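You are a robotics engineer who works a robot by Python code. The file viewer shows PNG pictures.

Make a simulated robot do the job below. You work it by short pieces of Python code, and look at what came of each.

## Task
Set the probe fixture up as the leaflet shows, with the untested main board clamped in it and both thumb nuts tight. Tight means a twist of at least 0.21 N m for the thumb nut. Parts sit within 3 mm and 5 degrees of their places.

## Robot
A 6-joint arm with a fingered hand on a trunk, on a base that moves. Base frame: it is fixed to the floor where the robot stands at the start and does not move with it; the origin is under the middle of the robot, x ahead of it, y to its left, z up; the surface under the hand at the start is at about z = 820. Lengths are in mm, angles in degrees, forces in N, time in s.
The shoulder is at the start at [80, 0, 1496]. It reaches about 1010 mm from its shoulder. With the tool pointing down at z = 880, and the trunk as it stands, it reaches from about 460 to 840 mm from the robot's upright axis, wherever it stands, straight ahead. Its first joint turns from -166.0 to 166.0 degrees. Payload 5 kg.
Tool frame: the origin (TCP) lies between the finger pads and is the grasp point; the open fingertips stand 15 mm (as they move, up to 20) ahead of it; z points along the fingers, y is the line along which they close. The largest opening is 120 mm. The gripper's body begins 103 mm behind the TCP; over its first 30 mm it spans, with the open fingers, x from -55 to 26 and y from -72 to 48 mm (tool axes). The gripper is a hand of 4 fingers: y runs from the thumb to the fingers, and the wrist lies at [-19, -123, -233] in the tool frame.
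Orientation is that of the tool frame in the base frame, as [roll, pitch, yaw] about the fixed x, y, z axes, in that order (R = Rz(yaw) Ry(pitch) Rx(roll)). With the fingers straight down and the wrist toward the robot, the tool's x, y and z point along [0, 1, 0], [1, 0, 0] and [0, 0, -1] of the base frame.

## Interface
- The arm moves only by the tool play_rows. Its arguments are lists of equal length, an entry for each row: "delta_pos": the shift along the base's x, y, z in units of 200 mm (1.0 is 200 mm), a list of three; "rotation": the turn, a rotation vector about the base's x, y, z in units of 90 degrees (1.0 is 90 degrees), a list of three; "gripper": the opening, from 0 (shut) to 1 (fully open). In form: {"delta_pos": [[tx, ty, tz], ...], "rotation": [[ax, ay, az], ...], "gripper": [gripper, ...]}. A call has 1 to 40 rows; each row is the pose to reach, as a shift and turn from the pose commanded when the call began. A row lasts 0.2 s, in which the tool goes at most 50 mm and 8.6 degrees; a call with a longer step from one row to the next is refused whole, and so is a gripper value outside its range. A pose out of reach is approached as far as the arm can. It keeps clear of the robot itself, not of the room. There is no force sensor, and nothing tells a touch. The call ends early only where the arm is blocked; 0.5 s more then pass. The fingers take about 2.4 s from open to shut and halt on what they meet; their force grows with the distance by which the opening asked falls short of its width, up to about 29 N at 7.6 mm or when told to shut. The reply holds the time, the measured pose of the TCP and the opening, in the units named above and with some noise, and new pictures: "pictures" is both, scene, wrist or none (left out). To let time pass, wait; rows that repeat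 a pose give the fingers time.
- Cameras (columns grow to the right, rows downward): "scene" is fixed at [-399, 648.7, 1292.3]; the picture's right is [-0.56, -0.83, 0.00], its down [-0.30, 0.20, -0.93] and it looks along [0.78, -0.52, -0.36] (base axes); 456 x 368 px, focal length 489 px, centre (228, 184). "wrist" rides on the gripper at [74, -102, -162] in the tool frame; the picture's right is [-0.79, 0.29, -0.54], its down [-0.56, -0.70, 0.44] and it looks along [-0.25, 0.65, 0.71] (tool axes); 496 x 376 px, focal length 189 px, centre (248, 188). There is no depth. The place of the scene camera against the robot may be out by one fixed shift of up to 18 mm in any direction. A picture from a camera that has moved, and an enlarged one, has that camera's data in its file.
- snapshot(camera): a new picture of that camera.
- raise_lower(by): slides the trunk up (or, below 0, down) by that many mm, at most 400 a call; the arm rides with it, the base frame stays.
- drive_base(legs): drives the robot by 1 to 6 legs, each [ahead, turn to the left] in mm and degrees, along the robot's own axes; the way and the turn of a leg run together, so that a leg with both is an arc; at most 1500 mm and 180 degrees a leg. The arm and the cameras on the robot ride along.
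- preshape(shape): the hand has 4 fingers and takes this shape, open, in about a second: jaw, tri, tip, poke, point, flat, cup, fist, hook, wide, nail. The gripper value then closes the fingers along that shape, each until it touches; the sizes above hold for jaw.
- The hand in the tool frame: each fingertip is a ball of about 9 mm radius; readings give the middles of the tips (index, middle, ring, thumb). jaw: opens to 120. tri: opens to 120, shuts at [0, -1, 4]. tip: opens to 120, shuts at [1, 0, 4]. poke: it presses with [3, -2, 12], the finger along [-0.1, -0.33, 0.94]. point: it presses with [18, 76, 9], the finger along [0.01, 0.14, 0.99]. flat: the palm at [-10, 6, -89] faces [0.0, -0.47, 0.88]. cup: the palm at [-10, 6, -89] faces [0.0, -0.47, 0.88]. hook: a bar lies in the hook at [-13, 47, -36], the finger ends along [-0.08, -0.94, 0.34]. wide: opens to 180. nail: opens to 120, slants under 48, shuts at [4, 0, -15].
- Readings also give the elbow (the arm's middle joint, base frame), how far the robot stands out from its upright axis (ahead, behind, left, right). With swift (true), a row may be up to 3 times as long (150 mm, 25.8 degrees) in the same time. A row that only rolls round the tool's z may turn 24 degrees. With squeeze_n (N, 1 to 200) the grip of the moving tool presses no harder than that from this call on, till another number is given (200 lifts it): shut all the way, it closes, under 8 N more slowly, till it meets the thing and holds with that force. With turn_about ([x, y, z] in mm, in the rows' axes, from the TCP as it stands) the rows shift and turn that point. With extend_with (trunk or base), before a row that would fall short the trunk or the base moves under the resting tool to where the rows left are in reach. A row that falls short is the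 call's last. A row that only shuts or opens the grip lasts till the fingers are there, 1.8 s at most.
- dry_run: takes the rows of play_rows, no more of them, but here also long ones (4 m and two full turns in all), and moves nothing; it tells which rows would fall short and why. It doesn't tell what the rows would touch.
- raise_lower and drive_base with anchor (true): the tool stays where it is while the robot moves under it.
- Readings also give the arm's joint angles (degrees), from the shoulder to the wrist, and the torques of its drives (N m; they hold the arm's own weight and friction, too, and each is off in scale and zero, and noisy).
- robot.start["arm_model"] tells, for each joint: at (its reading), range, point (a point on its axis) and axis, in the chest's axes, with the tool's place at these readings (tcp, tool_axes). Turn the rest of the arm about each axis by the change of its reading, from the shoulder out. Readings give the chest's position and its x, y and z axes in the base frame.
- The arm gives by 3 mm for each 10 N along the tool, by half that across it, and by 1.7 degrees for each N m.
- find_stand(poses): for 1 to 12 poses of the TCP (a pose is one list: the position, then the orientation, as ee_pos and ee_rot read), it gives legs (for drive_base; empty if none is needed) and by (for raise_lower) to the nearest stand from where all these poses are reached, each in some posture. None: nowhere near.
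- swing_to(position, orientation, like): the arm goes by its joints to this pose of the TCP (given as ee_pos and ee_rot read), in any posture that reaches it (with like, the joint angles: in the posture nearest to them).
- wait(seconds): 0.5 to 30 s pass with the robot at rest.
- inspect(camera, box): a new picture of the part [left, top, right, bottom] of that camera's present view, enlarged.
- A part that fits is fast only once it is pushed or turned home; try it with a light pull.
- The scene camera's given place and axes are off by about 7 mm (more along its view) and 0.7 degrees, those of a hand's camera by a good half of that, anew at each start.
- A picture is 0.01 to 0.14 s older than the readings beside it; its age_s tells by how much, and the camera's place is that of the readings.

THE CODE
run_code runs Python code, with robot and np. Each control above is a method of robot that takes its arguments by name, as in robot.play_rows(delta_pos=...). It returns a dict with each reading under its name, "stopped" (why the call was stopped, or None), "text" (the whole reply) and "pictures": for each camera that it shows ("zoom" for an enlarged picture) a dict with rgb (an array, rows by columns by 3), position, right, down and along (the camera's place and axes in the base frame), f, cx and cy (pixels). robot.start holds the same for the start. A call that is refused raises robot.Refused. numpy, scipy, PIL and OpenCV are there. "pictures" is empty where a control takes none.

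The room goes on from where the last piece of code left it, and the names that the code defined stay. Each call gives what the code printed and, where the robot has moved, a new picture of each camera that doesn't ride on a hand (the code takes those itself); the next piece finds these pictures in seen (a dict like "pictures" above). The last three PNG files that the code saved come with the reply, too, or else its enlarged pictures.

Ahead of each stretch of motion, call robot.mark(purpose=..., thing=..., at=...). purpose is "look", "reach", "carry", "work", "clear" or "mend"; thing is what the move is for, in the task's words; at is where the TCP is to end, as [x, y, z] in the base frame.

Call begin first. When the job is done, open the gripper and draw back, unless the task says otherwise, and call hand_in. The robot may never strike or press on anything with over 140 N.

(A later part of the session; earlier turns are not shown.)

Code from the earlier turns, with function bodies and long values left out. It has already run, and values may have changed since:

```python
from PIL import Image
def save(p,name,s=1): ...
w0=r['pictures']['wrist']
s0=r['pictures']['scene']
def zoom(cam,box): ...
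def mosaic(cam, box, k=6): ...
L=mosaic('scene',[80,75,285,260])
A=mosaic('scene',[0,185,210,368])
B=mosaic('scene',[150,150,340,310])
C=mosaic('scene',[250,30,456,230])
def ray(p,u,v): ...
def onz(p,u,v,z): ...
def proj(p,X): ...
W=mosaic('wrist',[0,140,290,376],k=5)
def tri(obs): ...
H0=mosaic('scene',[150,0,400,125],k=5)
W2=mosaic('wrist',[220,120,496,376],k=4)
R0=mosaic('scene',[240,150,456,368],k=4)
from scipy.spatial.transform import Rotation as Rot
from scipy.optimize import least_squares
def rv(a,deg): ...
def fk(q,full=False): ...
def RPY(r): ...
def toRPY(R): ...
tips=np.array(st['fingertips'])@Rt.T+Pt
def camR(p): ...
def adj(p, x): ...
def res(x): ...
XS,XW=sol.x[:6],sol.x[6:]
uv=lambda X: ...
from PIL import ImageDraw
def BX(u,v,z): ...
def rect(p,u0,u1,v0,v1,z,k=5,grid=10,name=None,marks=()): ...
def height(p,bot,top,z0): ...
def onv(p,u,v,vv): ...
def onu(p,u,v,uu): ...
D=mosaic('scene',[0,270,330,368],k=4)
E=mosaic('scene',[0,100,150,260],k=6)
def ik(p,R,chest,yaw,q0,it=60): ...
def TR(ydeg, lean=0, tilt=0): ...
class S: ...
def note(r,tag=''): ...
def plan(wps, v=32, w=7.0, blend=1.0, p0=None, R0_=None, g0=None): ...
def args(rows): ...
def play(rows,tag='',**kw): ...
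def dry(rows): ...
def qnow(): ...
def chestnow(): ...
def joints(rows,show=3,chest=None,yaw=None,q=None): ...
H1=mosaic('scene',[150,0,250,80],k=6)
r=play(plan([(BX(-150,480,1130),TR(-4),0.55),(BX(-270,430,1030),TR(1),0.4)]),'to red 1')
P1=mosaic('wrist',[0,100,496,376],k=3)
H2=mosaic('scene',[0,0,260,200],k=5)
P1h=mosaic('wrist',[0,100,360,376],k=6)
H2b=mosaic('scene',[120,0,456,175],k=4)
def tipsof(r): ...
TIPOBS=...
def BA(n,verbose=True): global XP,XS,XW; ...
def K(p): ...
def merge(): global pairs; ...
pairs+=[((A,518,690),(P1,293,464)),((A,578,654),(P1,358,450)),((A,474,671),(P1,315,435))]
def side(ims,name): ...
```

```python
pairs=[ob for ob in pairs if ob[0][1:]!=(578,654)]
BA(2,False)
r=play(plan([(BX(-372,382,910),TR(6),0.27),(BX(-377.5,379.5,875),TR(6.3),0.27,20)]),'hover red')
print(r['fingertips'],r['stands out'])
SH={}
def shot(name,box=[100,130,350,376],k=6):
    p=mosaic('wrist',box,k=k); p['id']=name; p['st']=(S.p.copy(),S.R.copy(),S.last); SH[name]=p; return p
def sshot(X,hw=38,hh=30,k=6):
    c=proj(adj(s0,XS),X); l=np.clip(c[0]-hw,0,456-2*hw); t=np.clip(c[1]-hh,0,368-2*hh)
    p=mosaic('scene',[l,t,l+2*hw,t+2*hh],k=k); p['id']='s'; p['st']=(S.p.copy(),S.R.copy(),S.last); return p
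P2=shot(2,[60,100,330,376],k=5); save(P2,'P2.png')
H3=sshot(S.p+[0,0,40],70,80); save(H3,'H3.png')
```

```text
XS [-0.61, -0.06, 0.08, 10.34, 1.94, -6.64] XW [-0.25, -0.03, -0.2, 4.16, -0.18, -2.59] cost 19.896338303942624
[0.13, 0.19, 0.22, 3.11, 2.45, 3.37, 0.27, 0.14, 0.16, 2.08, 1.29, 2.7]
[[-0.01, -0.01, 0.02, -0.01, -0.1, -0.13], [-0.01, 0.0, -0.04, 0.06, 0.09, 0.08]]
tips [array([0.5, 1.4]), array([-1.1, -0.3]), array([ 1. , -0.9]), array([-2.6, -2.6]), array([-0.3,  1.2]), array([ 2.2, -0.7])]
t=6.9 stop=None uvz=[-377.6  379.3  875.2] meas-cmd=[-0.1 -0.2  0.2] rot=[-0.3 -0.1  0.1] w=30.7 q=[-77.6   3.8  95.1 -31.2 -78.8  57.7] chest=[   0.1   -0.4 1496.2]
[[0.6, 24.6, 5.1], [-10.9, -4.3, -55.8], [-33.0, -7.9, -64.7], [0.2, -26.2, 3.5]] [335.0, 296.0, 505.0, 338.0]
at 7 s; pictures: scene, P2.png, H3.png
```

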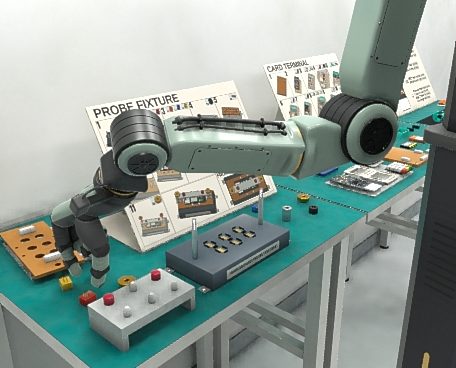

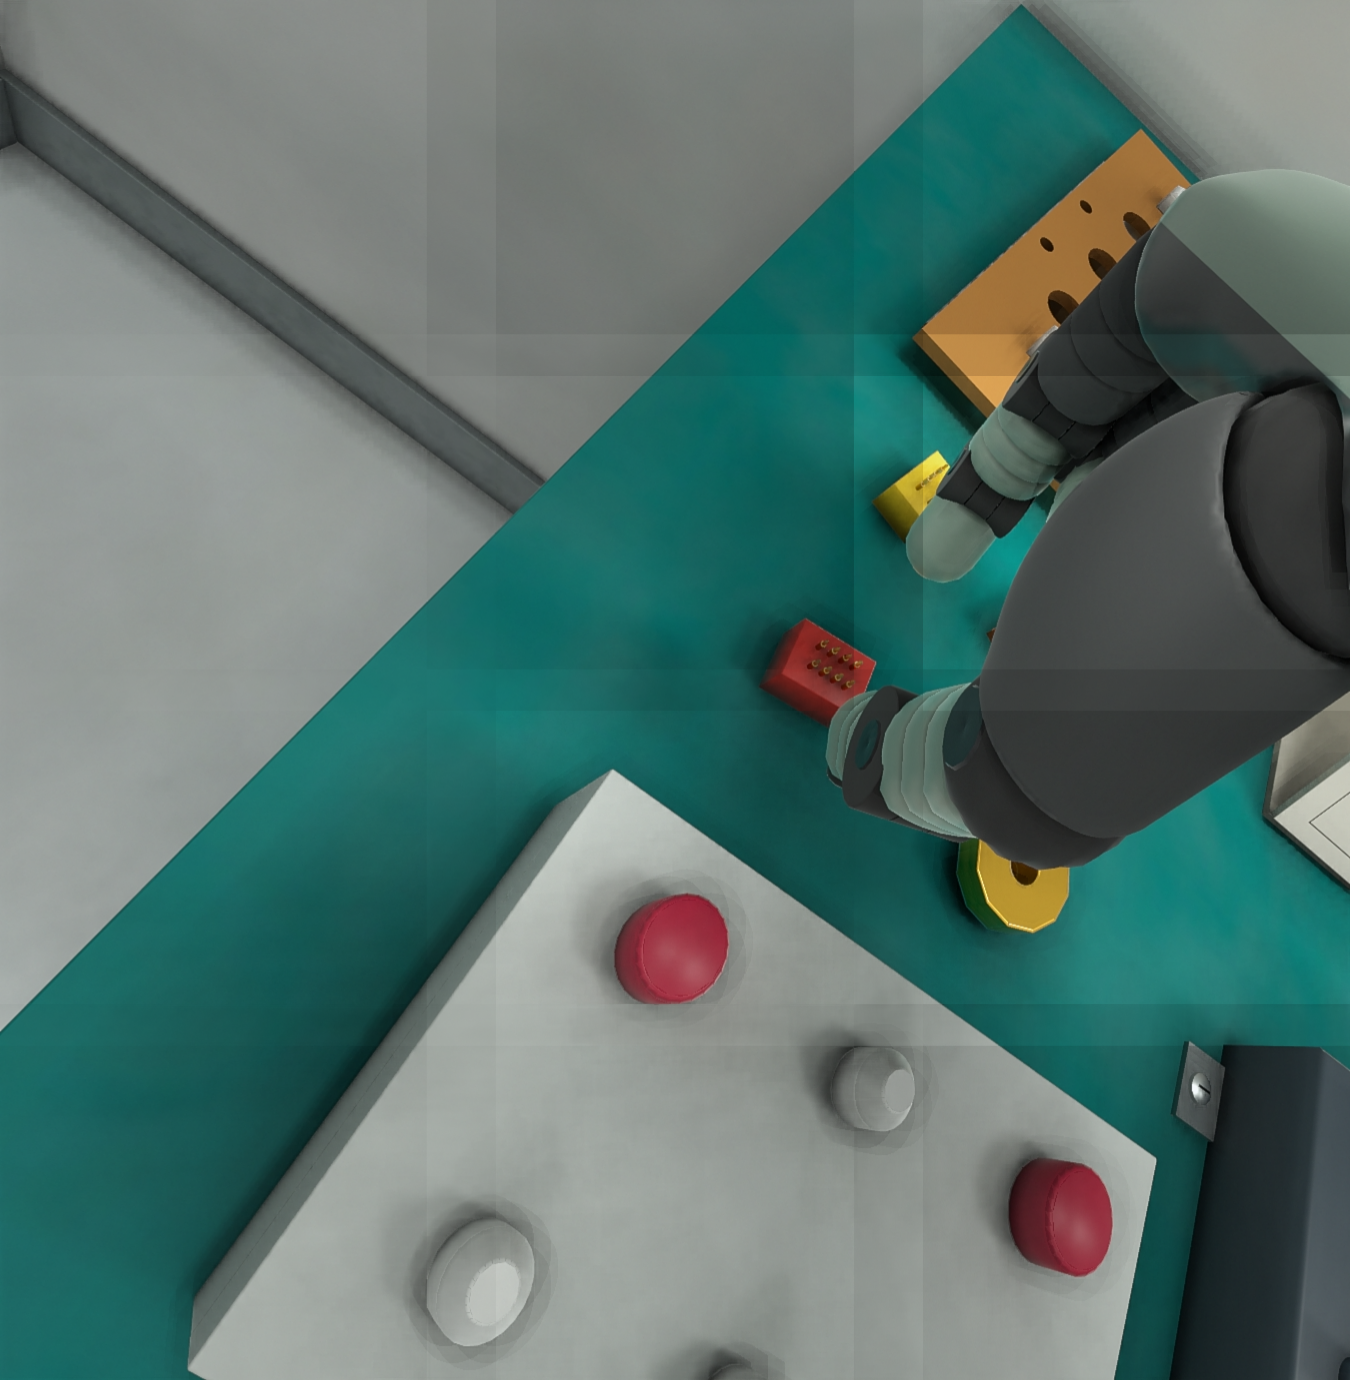

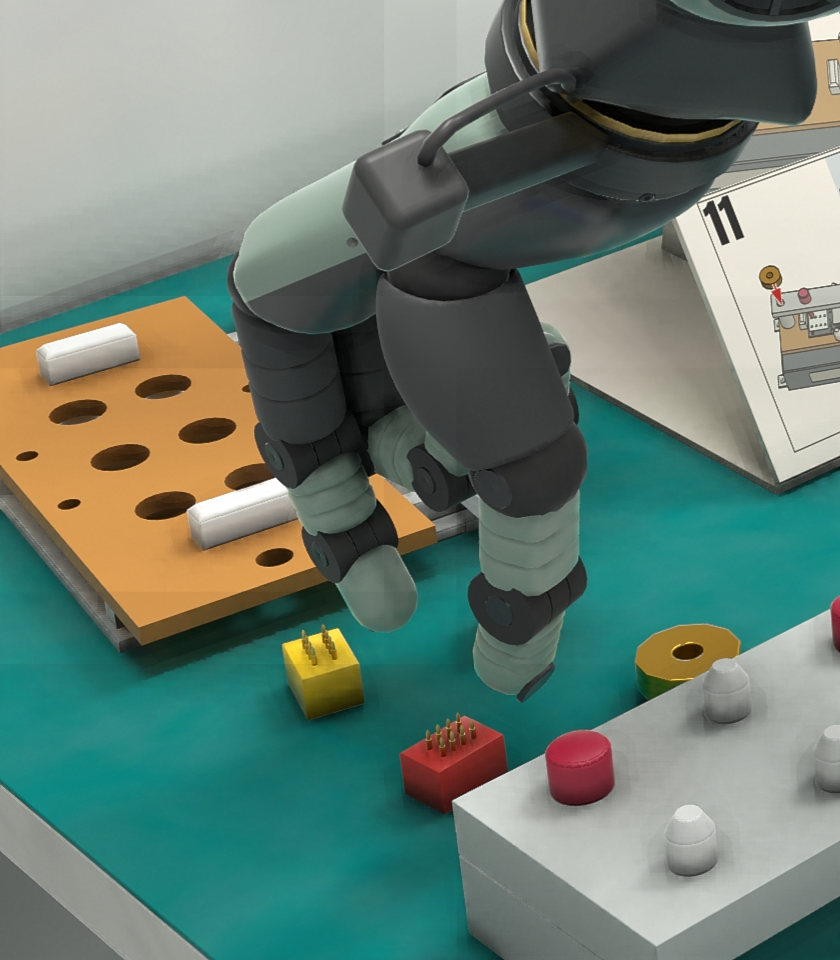

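```python
pairs+=[((A,142,424),(P2,1047,244)),((A,100,376),(P2,1086,206)),((P1,618,122),(P2,1142,130)),((A,526,721),(P2,612,770)),((A,960,500),(P2,1157,1159)),((A,730,866),(P2,188,1369)),((A,1010,512),(P2,1200,1089)),
 ((P1,557,51),(P2,1022,4)),((A,474,671),(P2,807,619)),((P1,358,450),(P2,877,661)),((A,798,585),(P2,899,1083)),((A,761,732),(P2,494,1290))]
merge()
T=tipsof(S.last)
TIPOBS+=[(H3,T[0],383,597),(H3,T[3],510,659),(P2,T[0],943,546)]
BA(3)
print(proj(K(H3),K(P2)['position']),proj(K(H3),P2['position']),proj(K(H2),K(P1)['position']))
def over(p,box=None,s=2,pts=(),circ=(),lines=(),name=None,col=(255,0,255)):
    im=np.asarray(p['rgb']); H,Wd=im.shape[:2]; box=[0,0,Wd,H] if box is None else [int(b) for b in box]
    I=Image.fromarray(im).crop(box); I=I.resize((int(I.width*s),int(I.height*s)),Image.BICUBIC); d=ImageDraw.Draw(I)
    f=lambda X:(proj(p,X)-box[:2])*s
    for X in pts:
        x,y=f(X); d.line([(x-4,y),(x+4,y)],fill=col); d.line([(x,y-4),(x,y+4)],fill=col)
    for X,rad in circ:
        o=np.array(p['position']); n=(X-o)/np.linalg.norm(X-o); a=np.cross(n,p['down']); a/=np.linalg.norm(a); b=np.cross(n,a)
        for t in np.linspace(0,2*np.pi,36,endpoint=False):
            x,y=f(X+rad*(a*np.cos(t)+b*np.sin(t))); d.ellipse([x-.6,y-.6,x+.6,y+.6],fill=(255,255,0))
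    for ln in lines:
        pp=f(np.array(ln)); d.line([tuple(x) for x in pp],fill=col,width=1)
    if name: I.save(name)
    return I
def around(p,X,mm):
    c=proj(p,X); h=mm*p['f']/((X-np.array(p['position']))@np.array(p['along'])); return [c[0]-h,c[1]-h,c[0]+h,c[1]+h],h
def views(ps,X,mm,name,size=640,**kw):
    ims=[]
    for p in ps:
        b,h=around(p,X,mm); ims.append(over(p,b,size/(2*h),**kw))
    return side(ims,name)
views([K(H3),K(P2)],S.p-[0,0,15],45,'v.png',circ=[(T[0],9),(T[3],11)],pts=[T[0],T[3]])
```

```text
XS [-0.56, -0.1, 0.23, 10.48, 3.59, -9.03] XW [-0.1, -0.0, -0.11, 4.13, -0.32, -3.47] cost 29.93702171211926
[0.11, 0.17, 0.14, 2.77, 2.14, 1.8, 0.21, 0.11, 0.1, 1.05, 0.97, 1.61]
[[-0.01, 0.01, 0.01, 0.07, 0.05, -0.05], [0.0, -0.0, 0.01, -0.1, 0.06, 0.44], [-0.0, -0.01, -0.02, 0.08, -0.12, -0.43]]
tips [array([1. , 2.3]), array([-0.7,  0.6]), array([ 1.2, -0.1]), array([-2.5, -2.5]), array([2.8, 0.6]), array([ 5. , -1.9]), array([0.7, 1.5]), array([-0.9, -7.1]), array([-3.5, -2.1])]
(564, 117) [-160.4  691.8  832.4] [0.6, 0.6]
(690, 58) [-92.5 702.  832.9] [0.5, 0.5]
(1182, 703) [202.6 429.9 822.8] [0.4, 0.4]
(920, 33) [ 205.5  579.9 1085.3] [0.2, 0.2]
(911, 693) [ 59.9 455.7 864.2] [0.3, 0.1, 0.4]
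(1088, 623) [165.2 453.  863.4] [0.7, 0.4, 0.6]
(297, 237) [-126.4  572.3 1058.6] [0.1, 0.1]
(646, 164) [  34.4  567.9 1058.8] [0.1, 0.1]
(480, 198) [ -46.   570.3 1058.9] [0.0, 0.0]
(947, 679) [ 80.3 455.2 863.5] [0.2, 0.1, 0.2]
(1053, 635) [144.4 453.6 863.8] [0.2, 0.2, 0.3]
(200, 803) [376.  537.1 828.8] [0.0, 0.0]
(347, 477) [-362.9  499.4  837.2] [0.1, 0.1]
(142, 424) [-388.4  576.7  837. ] [0.1, 0.0, 0.1]
(100, 376) [-382.7  616.   837.2] [0.1, 0.1, 0.1]
(372, 351) [-316.   565.4  837.4] [0.0, 0.0]
(325, 307) [-309.9  605.   837.3] [0.3, 0.3]
(583, 391) [-287.3  488.4  839.1] [0.1, 0.1]
(534, 349) [-281.9  523.7  839.3] [0.1, 0.1]
(396, 232) [-265.5  634.9  839.4] [0.1, 0.1]
(356, 199) [-260.6  670.5  839.3] [0.2, 0.2]
(760, 571) [-308.6  369.7  833.5] [0.2, 0.2]
(526, 721) [-412.4  323.8  859. ] [0.1, 0.1, 0.1]
(960, 500) [-272.2  323.   859.2] [0.1, 0.1, 0.1]
(1010, 512) [-228.2  355.   821.9] [0.4, 0.3, 0.1]
(92, 611) [-220.2  369.6  851.6] [0.0, 0.0]
(562, 380) [  0.2 369.2 852.6] [0.1, 0.1]
(360, 571) [-149.8  323.7  853.5] [0.4, 0.4]
(448, 526) [-109.8  323.6  853.4] [0.1, 0.1]
(258, 216) [-288.4  689.3  836.5] [0.1, 0.1]
(303, 200) [-271.6  688.7  837.1] [0.2, 0.2]
(518, 690) [-387.9  371.8  833.3] [0.8, 0.8]
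(474, 671) [-390.3  387.6  833.2] [0.2, 0.2, 0.1]
(618, 122) [-377.4  702.4  836.6] [0.0, 0.0]
(730, 866) [-412.8  239.8  859. ] [0.1, 0.1]
(557, 51) [-459.9  746.6  818.9] [0.1, 0.1]
(358, 450) [-369.1  390.3  833.6] [0.2, 0.2]
(798, 585) [-342.   305.1  872.2] [0.4, 0.4]
(761, 732) [-387.9  259.3  873.3] [0.0, 0.0]
[406.  226.6] [397.6 251.9] [534.7 349.2]
at 7 s; pictures: v.png
```

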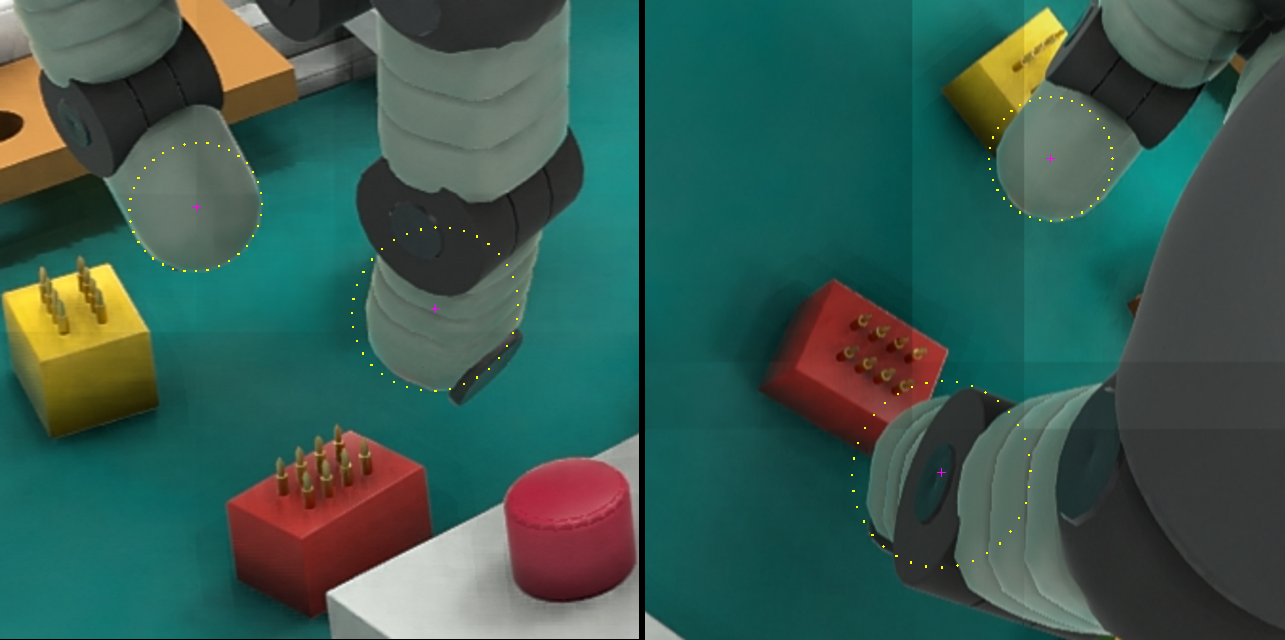

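```python
r=play(plan([(BX(-378.9,381.2,850),TR(6.5,0,-1.5),0.24,16),(BX(-378.9,381.2,836),None,0.22,8)]),'down red')
print(r['fingertips'])
T=tipsof(r)
H4=sshot(S.p); P3=shot(3,[190,180,300,290])
views([K(H4),K(P3)],S.p,35,'v.png',circ=[(T[0],9),(T[3],10)],pts=[T[0],T[3]])
```

```text
t=8.8 stop=None uvz=[-379.1  380.7  836.3] meas-cmd=[-0.2 -0.5  0.3] rot=[ 0.  -0.  -0.1] w=26.7 q=[-78.1   3.6  88.6 -33.3 -72.4  62.3] chest=[   0.1   -0.4 1496.2]
[[1.3, 23.2, 5.0], [-10.9, -4.3, -55.8], [-33.0, -7.9, -64.7], [-0.1, -23.7, 3.9]]
at 9 s; pictures: scene, v.png
```

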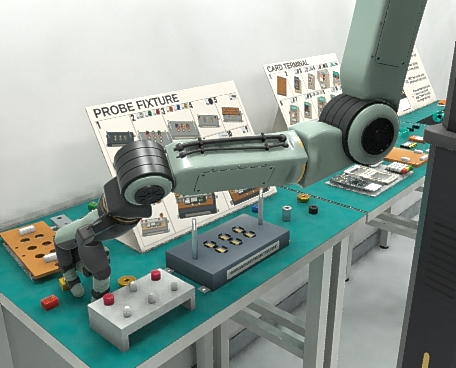

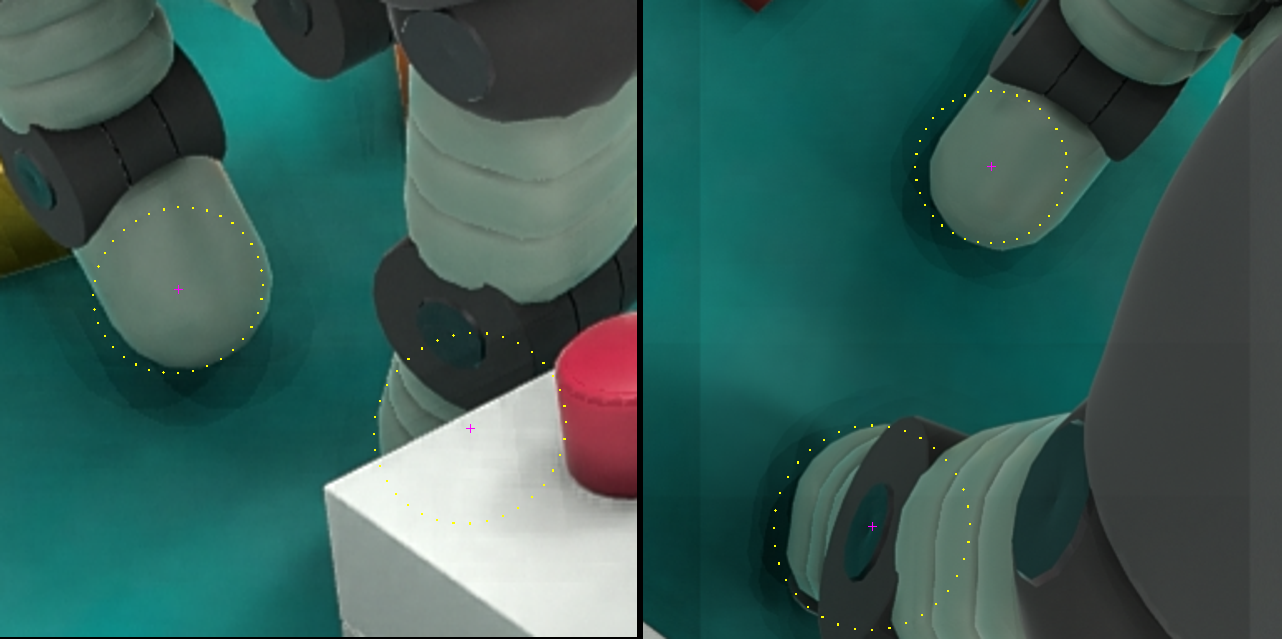

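```python
print(r['text'])
H4=sshot(S.p+[0,30,20],70,60); save(H4,'H4.png'); P3=shot(3,[130,130,330,320],k=6); save(P3,'P3.png')
rows_dbg=plan([(BX(-378.9,381.2,850),TR(6.5,0,-1.5),0.24,16),(BX(-378.9,381.2,836),None,0.22,8)],p0=BX(-377.5,379.5,875),R0_=TR(6.3),g0=0.27)
for p,R,g in rows_dbg: print(uv(p),round(g*120,2))
```

```text
time_s: 8.8
ee_pos: [277.0, 460.3, 836.3]
ee_rot: [178.5, 0.0, 110.5]
gripper_width: 26.7
shape: tip
fingertips: [[1.3, 23.2, 5.0], [-10.9, -4.3, -55.8], [-33.0, -7.9, -64.7], [-0.1, -23.7, 3.9]]
joint angles: [-78.1, 3.6, 0.0, 88.6, -33.3, -72.4, 62.3]
joint torques: [-0.02, 10.09, 0.27, 10.38, -0.74, 1.0, 0.02]
elbow: [93.4, 62.5, 1093.3]
joints allow a turn about the tool's z of: [120.0, -210.0]
trunk travel left (down, up): [-775.0, 65.0]
robot x, y, heading: [3.3, -3.2, 0.3]
stands out: [334.0, 296.0, 504.0, 338.0]
chest position: [0.1, -0.4, 1496.2]
chest axes: [[1.0, 0.0, 0.0], [0.0, 1.0, -0.0001], [0.0, 0.0001, 1.0]]
[-377.5  379.5  874.3] 32.29
[-377.9  380.   868.4] 31.44
[-378.5  380.7  856.5] 29.71
[-378.9  381.1  846.1] 28.11
[-378.9  381.2  839.3] 26.97
[-378.9  381.2  836.4] 26.46
[-378.9  381.2  836. ] 26.4
at 9 s; pictures: H4.png, P3.png
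```

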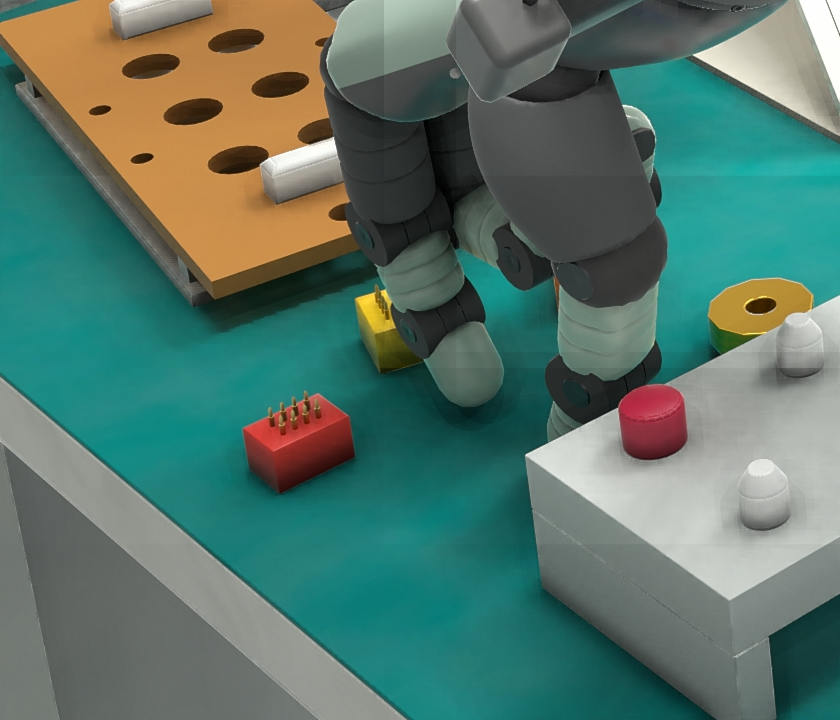

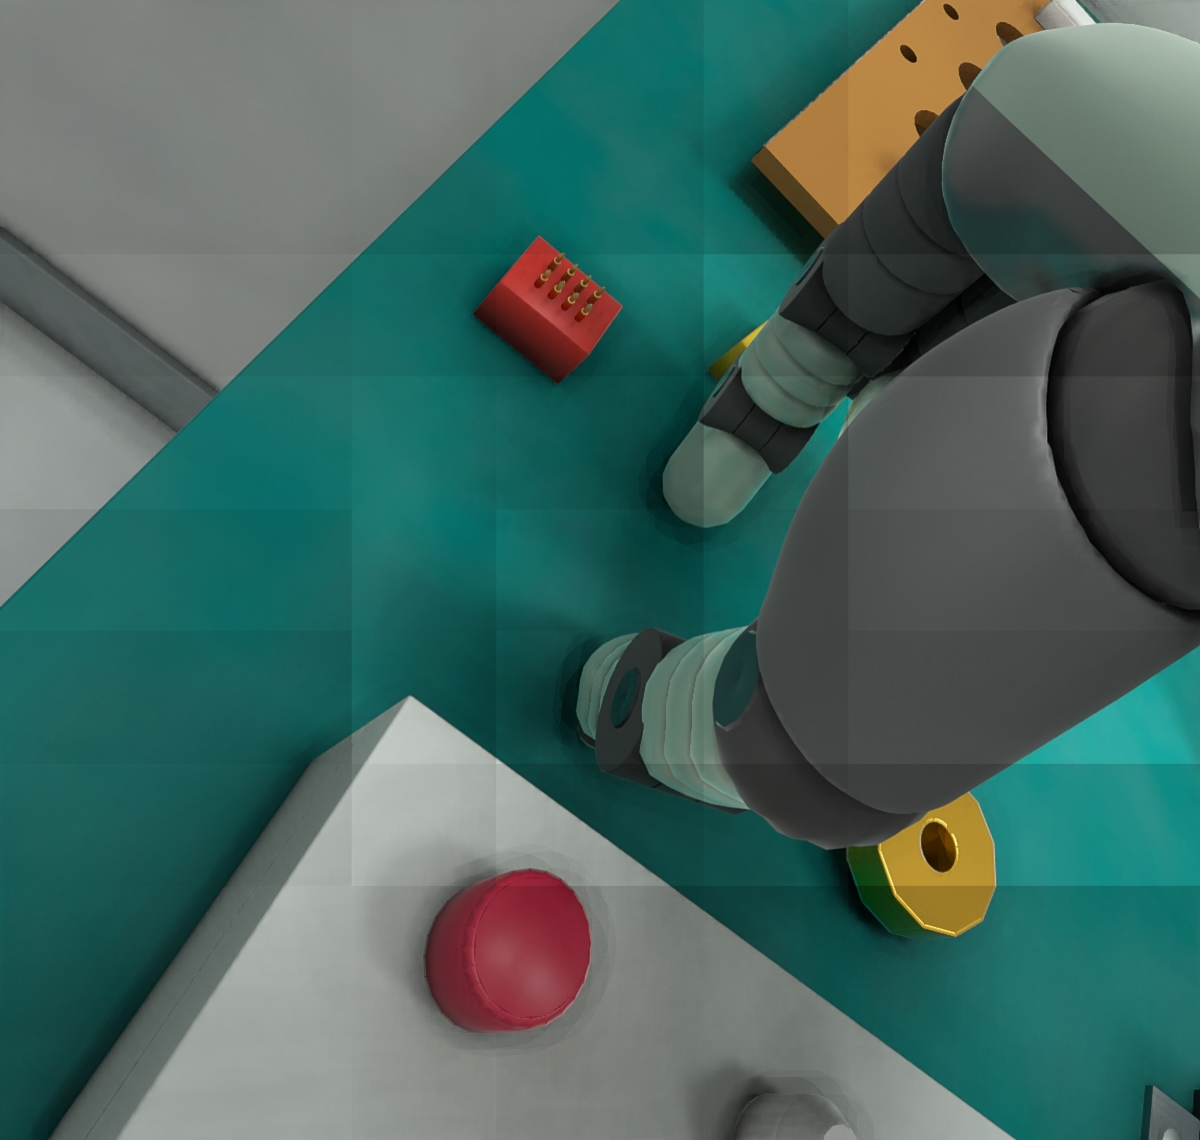

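```python
Rm=RPY(S.last['ee_rot']); Pm=np.array(S.last['ee_pos'])
for n,a,b in [('IP cap',(575,393),(625,698)),('MCP cap',(572,278),(737,690)),('idx DIP cap',(404,327),(718,388)),('idx PIP cap',(362,236),(806,272)),('red c1',(243,432),(539,236)),('red c2',(349,418),(592,347)),('red c3',(273,456),(506,278)),('red c4',(317,394),(622,306))]:
    X,e=tri([(K(H4),*a),(K(P3),*b)]); print(n,uv(X),e,'tool',Rm.T@(X-Pm))
side([rect(K(p),-450,-390,385,445,833,k=10,grid=5) for p in (H4,P3)],'r.png')
import inspect as _i
print([m for m in dir(robot) if not m.startswith('_')])
```

```text
IP cap [-384.6  344.7  853.7] [0.2, 0.2] tool [  9.5 -34.6 -18.3]
MCP cap [-389.1  330.9  896.5] [0.7, 0.7] tool [ 15.5 -46.8 -61.4]
idx DIP cap [-394.7  409.1  850.5] [1.4, 1.4] tool [ 12.4  30.4 -13.4]
idx PIP cap [-397.4  421.3  875.1] [1.0, 1.0] tool [ 13.6  43.5 -37.6]
red c1 [-436.7  426.8  830.8] [0.1, 0.1] tool [52.1 52.1  6.9]
red c2 [-414.5  412.3  830.7] [0.7, 0.7] tool [31.7 35.2  6.5]
red c3 [-436.1  413.2  829.4] [0.5, 0.5] tool [53.  38.5  7.9]
red c4 [-415.  426.  832.] [0.3, 0.3] tool [30.6 48.9  5.6]
['Refused', 'start']
at 9 s; pictures: r.png
```

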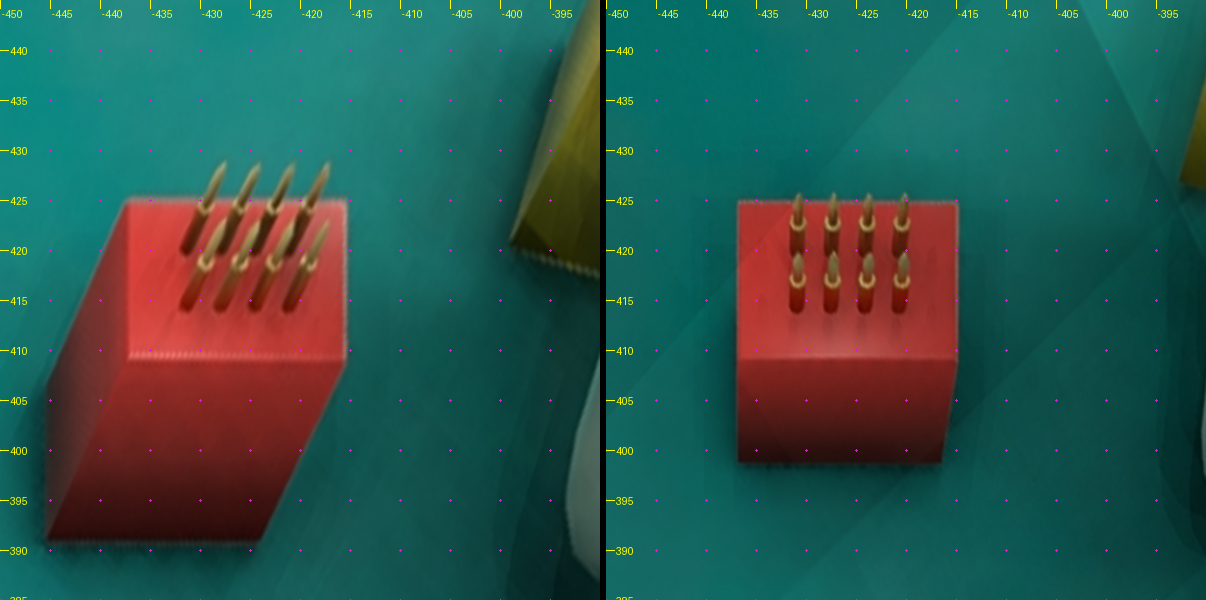

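```python
robot.mark(purpose='mend',thing='red probe block',at=BX(-426,417,836).tolist())
r=play(plan([(BX(-380,382,866),None,None,16),(BX(-426,417.2,866),TR(0,0,-1.5),None,22),(BX(-426,417.2,853),None,None,8)]),'re-hover red')
print(r['fingertips'])
T=tipsof(r)
H4=sshot(S.p); P3=shot(3,[190,180,300,290])
views([K(H4),K(P3)],S.p-[0,0,10],35,'v.png',circ=[(T[0],9),(T[3],10)],pts=[T[0],T[3],BX(-426,417.2,833)])
```

```text
t=10.9 stop=None uvz=[-426.4  417.8  853.4] meas-cmd=[-0.4  0.6  0.4] rot=[0.  0.3 0.3] w=26.6 q=[-77.6  13.7  78.4 -34.8 -75.6  67.2] chest=[   0.1   -0.2 1496.2]
[[1.3, 23.2, 5.0], [-10.9, -4.3, -55.8], [-33.0, -7.9, -64.7], [-0.1, -23.7, 3.9]]
at 11 s; pictures: scene, v.png
```

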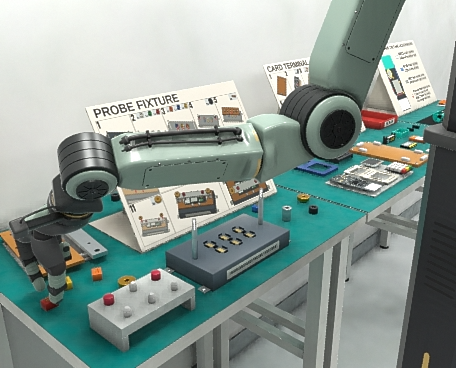

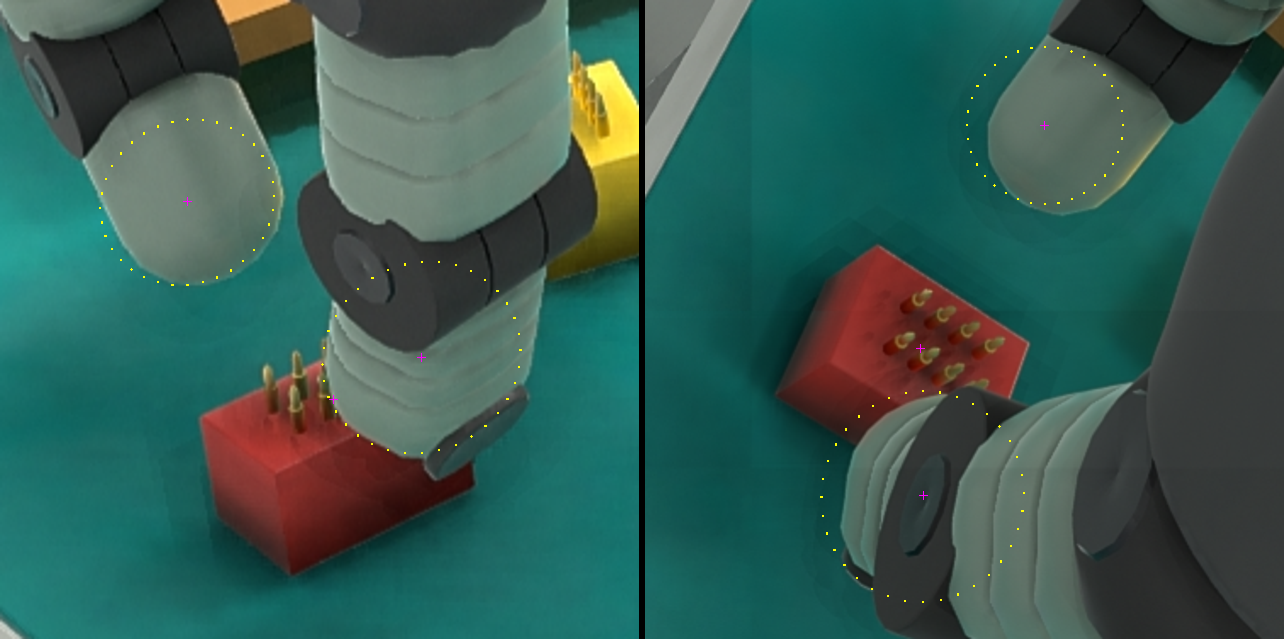

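```python
r=play(plan([(BX(-426.2,417,836),None,None,5)]),'down red')
T=tipsof(r)
H4=sshot(S.p); P3=shot(3,[190,180,300,290])
views([K(H4),K(P3)],S.p-[0,0,5],35,'v.png',circ=[(T[0],9),(T[3],10)],pts=[T[0],T[3],BX(-426,417.2,833)])
```

```text
t=12.5 stop=None uvz=[-427.4  417.9  836.5] meas-cmd=[-1.2  0.9  0.5] rot=[0.  0.2 0.2] w=26.6 q=[-77.7  14.   75.2 -35.3 -73.1  69.1] chest=[   0.    -0.4 1496.2]
at 13 s; pictures: scene, v.png
```

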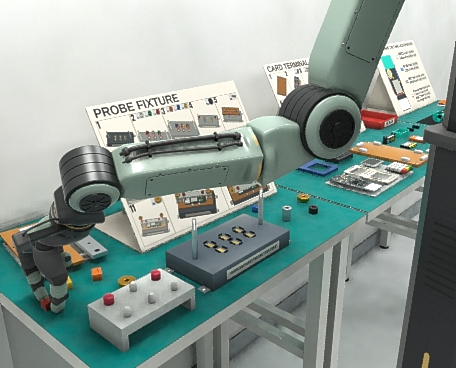

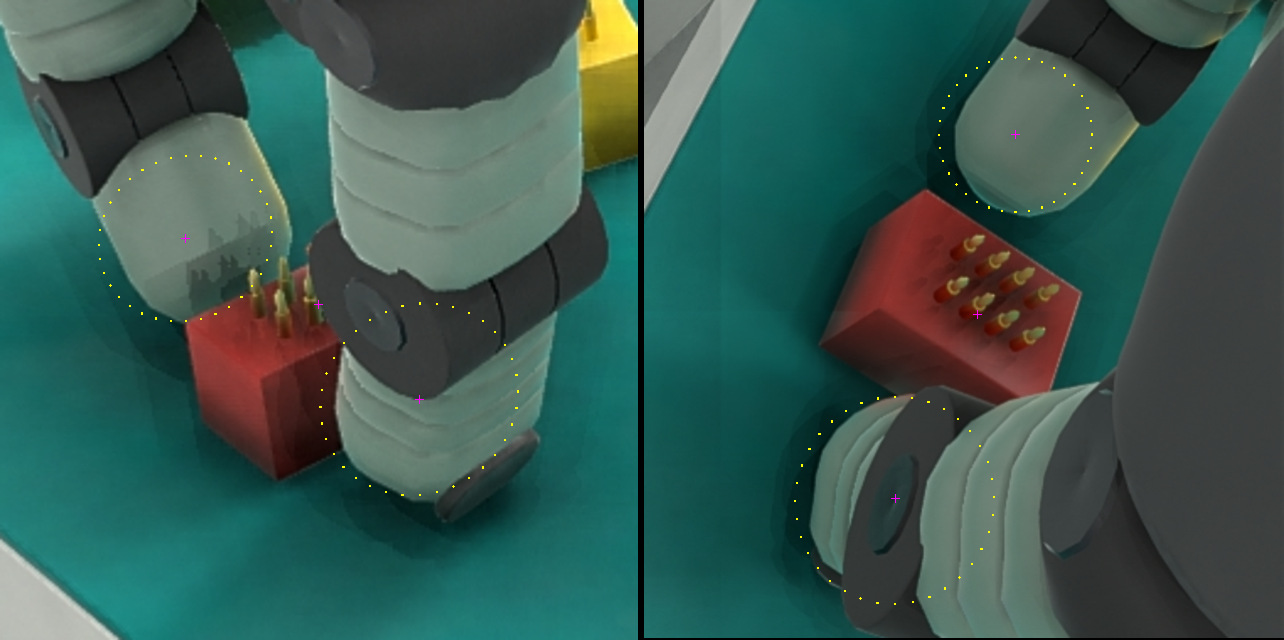

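```python
def grip(g,n=None,rep=1,tag='grip'):
    kw={} if n is None else dict(squeeze_n=n)
    r=play([(S.p.copy(),S.R.copy(),g)]*rep,tag,**kw); print(r['fingertips']); return r
CAMT=np.array([74,-102,-162.])
# nominal camera mount from the readings
Ms=[];Ts=[]
for p in (P1,P2,P3):
    rr=p['st'][2]; Rm=RPY(rr['ee_rot']); Ms.append(Rm.T@camR(p)); Ts.append(Rm.T@(np.array(p['position'])-np.array(rr['ee_pos'])))
print(np.round(Ts,2),[np.degrees(Rot.from_matrix(m@Ms[0].T).as_rotvec()).round(2).tolist() for m in Ms])
r=grip(0,8)
T=tipsof(r)
H4=sshot(S.p); P3=shot(3,[190,180,300,290])
views([K(H4),K(P3)],S.p-[0,0,5],35,'v.png',circ=[(T[0],9),(T[3],10)],pts=[T[0],T[3],BX(-426,417.2,833)])
```

```text
[[  74.5 -101.9 -163.6]
 [  72.8 -102.7 -160.4]
 [  73.  -103.  -162.3]] [[-0.0, 0.0, 0.0], [-0.1, 0.17, 0.01], [-0.09, 0.1, -0.06]]
t=14.0 stop=None uvz=[-427.1  418.   836.2] meas-cmd=[-0.9  1.   0.2] rot=[-0.1  0.4  0.1] w=9.6 q=[-77.7  14.   75.1 -35.3 -73.1  69.1] chest=[   0.    -0.4 1496.2]
[[2.6, 12.8, 5.2], [-11.2, -4.0, -63.1], [-33.0, -8.0, -71.7], [1.1, -16.0, 2.6]]
at 14 s; pictures: scene, v.png
```

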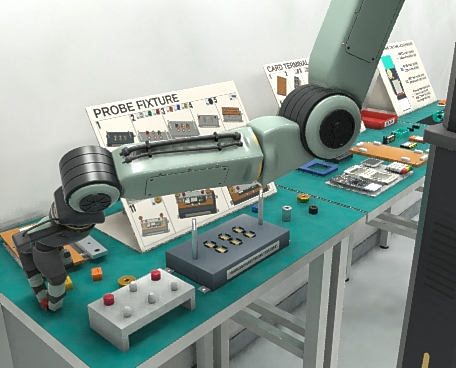

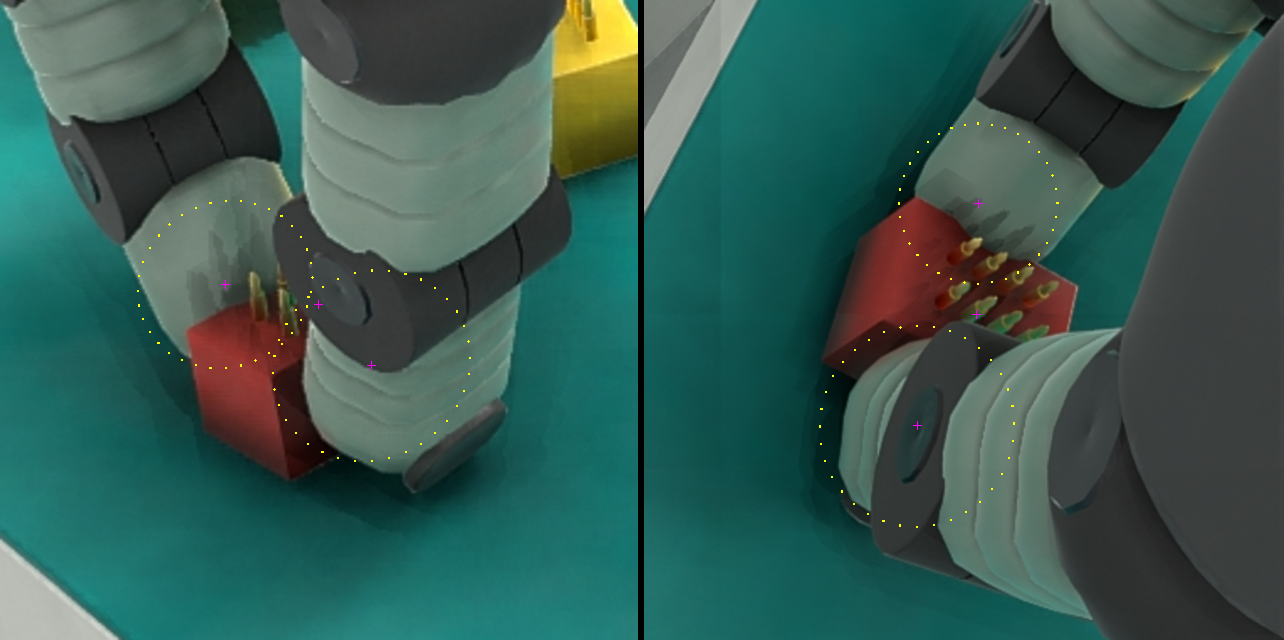

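```python
RC0=Rot.from_matrix(np.array(Ms)).mean().as_matrix()
print(np.round(RC0.T,3).tolist())
for p in (P1,P2,P3):
    c,Rc,rr=p['st']; print('cam in cmd frame',np.round(Rc.T@(np.array(p['position'])-c),2).tolist(),np.degrees(Rot.from_matrix(Rc.T@camR(p)@RC0.T).as_rotvec()).round(2).tolist())
print('w0',RPY([180,0,90]).T@(w0['position']-np.array([591.4,72.9,1158.7])))
for p,c in [(P1,(48,126)),(P1,(293,270)),(P2,(18,142)),(P2,(514,513)),(P2,(250,320)),(R0,(0,808)),(R0,(450,455)),(R0,(555,388))]:
    print('skirt bottom',uv(onz(K(p),*c,0)))
for p,c in [(P2,(545,485)),(P2,(10,80)),(R0,(450,405)),(R0,(0,715))]:
    print('skirt top if v=',[ (vv,round(onv(K(p),*c,vv)[2],1)) for vv in (745,755,765,775)])
for p,c in [(A,(0,280)),(A,(690,40)),(W,(0,45)),(W,(1183,443)),(P2,(1022,4)),(P2,(1195,180))]: print('rear edge',uv(onz(K(p),*c,819.7)))
print('leaf tl',uv(onu(K(L),35,195,-212)),uv(onz(K(L),35,195,1085.3)),'bl',uv(onz(K(L),372,1072,820)),uv(onz(K(P1),632,496,823)))
Xs=onz(K(P2),514,513,0); 
Rk=mosaic('scene',[335,215,400,285],k=6); Rk['id']='s'; save(Rk,'Rk.png',2)
Pk=shot('k',[130,150,200,210]); save(Pk,'Pk.png',2)
```

```text
[[-0.79, 0.288, -0.542], [-0.559, -0.701, 0.443], [-0.252, 0.653, 0.714]]
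cam in cmd frame [73.58, -103.2, -161.5] [-0.04, -0.19, -0.2]
cam in cmd frame [73.52, -103.1, -160.2] [-0.04, -0.22, -0.09]
cam in cmd frame [73.3, -101.59, -163.02] [0.22, 0.11, -0.23]
w0 [  72.5 -102.1 -162.3]
skirt bottom [-1143.1   745.7     0. ]
skirt bottom [-727.3  746.4    0. ]
skirt bottom [-1142.1   746.4     0. ]
skirt bottom [-549.2  747.1    0. ]
skirt bottom [-876.9  742.8    0. ]
skirt bottom [430.5 744.7   0. ]
skirt bottom [1311.4  745.6    0. ]
skirt bottom [1564.6  726.     0. ]
skirt top if v= [(745, np.float64(100.8)), (755, np.float64(81.1)), (765, np.float64(61.3)), (775, np.float64(41.6))]
skirt top if v= [(745, np.float64(96.9)), (755, np.float64(77.1)), (765, np.float64(57.3)), (775, np.float64(37.5))]
skirt top if v= [(745, np.float64(79.0)), (755, np.float64(66.8)), (765, np.float64(54.5)), (775, np.float64(42.2))]
skirt top if v= [(745, np.float64(109.1)), (755, np.float64(97.2)), (765, np.float64(85.2)), (775, np.float64(73.2))]
rear edge [-359.9  743.9  819.7]
rear edge [-62.5 746.4 819.7]
rear edge [-312.   745.7  819.7]
rear edge [241.1 744.5 819.7]
rear edge [-459.7  744.9  819.7]
rear edge [-333.7  740.   819.7]
leaf tl [-212.   595.2 1084.2] [-214.6  590.9 1085.3] bl [-218.8  442.1  820. ] [-219.   441.9  823. ]
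at 14 s; pictures: Rk.png, Pk.png
```

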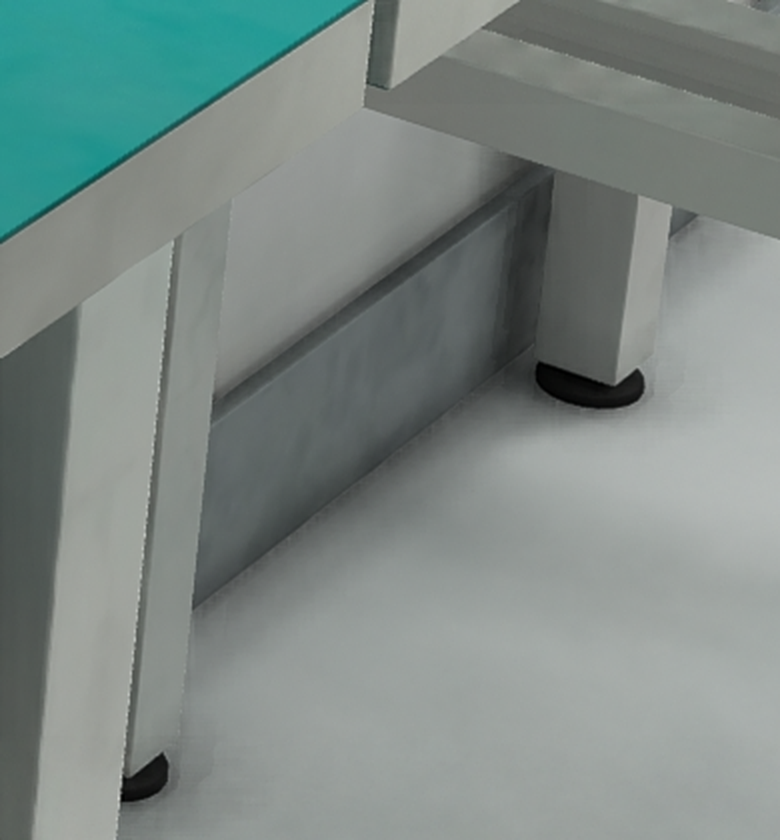

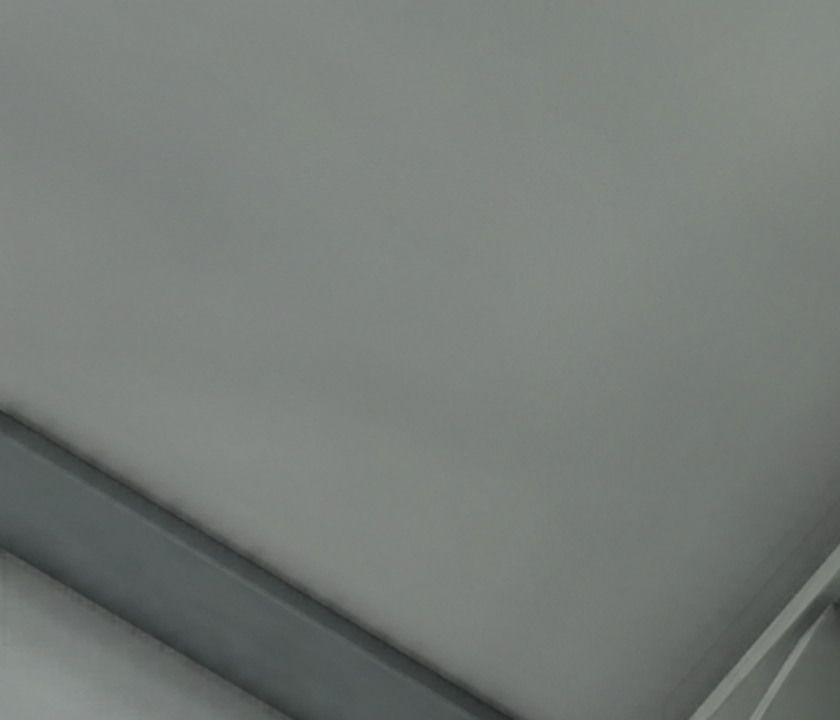

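```python
FX=np.array([-109.8,309.7]); ZB=853.0
for (du,dv) in [(-40,14),(0,14),(40,14),(-40,-14),(0,-14),(40,-14)]:
  for lean in (0,):
    tgt=BX(FX[0]+du,FX[1]+dv,ZB+16)
    rows=plan([(BX(-426,417,900),None,0),(BX(-300,390,970),TR(50,lean),0),(tgt+[0,0,100],TR(90,lean),0),(tgt,None,0)])
    q=joints(rows,0); print(du,dv,lean,q[-1],q[:,4].min(),q[:,2].max()); dry(rows)
```

```text
-40 14 0 [-24.1 -15.6 113.4  36.3 -90.3 -77.3] -101.03274345456413 128.01738895362791
every row is in reach
0 14 0 [-15.5 -16.2 113.9  37.2 -95.3 -84.2] -105.77303835185886 128.99216588606257
every row is in reach
40 14 0 [  -6.9  -15.9  113.7   37.4 -100.5  -91. ] -110.82427031583114 129.40757406109356
every row is in reach
-40 -14 0 [-25.2 -19.5 116.4  36.2 -88.9 -77. ] -99.64244864738168 130.935915997836
would fall short: row 16, 17, 18, 19, 20, 21 (row 16: the arm would meet the robot's body; short by 11.0 mm and 2.0 degrees; the last pose is in reach with the trunk moved by -150.0 mm; with extend_with the robot looks for a place from which the rows are in reach)
0 -14 0 [-15.7 -20.2 116.9  37.1 -94.4 -84.7] -104.88317680448463 131.63000909768897
would fall short: row 16, 17, 18, 19, 20, 21, 22 (row 16: the arm would meet the robot's body; short by 19.0 mm and 3.0 degrees; no clear posture reaches the last pose from here; it does with the base -100.0 mm ahead and 0.0 to the left; it does with the tool turned by [-13.0, 8.0, 0.0] degrees about the base axes; with extend_with the robot looks for a place from which the rows are in reach)
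40 -14 0 [  -6.1  -19.9  116.6   37.3 -100.2  -92.3] -110.9471078988725 132.0730734328187
would fall short: row 17, 18, 19, 20, 21, 22, 23, 24 (row 17: the arm would meet the robot's body; short by 33.0 mm and 5.0 degrees; no clear posture reaches the last pose from here; it does with the base -100.0 mm ahead and 0.0 to the left; it does with the tool turned by [-13.0, 8.0, 0.0] degrees about the base axes; with extend_with the robot looks for a place from which the rows are in reach)
at 14 s; pictures: scene
```

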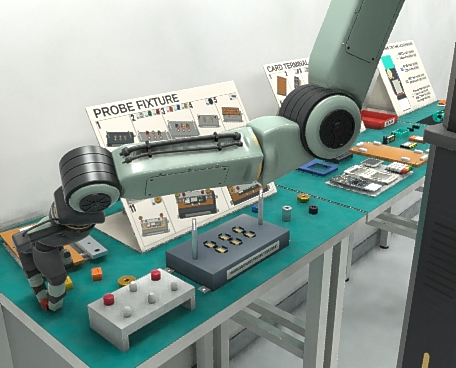

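```python
def cmdcam(p,c=None,Rc=None):
    # wrist camera from the commanded pose
    c=p['st'][0] if c is None else c; Rc=p['st'][1] if Rc is None else Rc
    M=Rc@RC0; q=dict(p); q.update(right=M[:,0],down=M[:,1],along=M[:,2],position=c+Rc@np.array([73.4,-102.4,-161.9])); return q
H5=sshot(S.p+[0,0,60],55,70); save(H5,'H5.png',1.5)
P5=shot(5,[200,130,360,290]); save(P5,'P5.png',1.25)
```

```text
at 14 s; pictures: H5.png, P5.png
```

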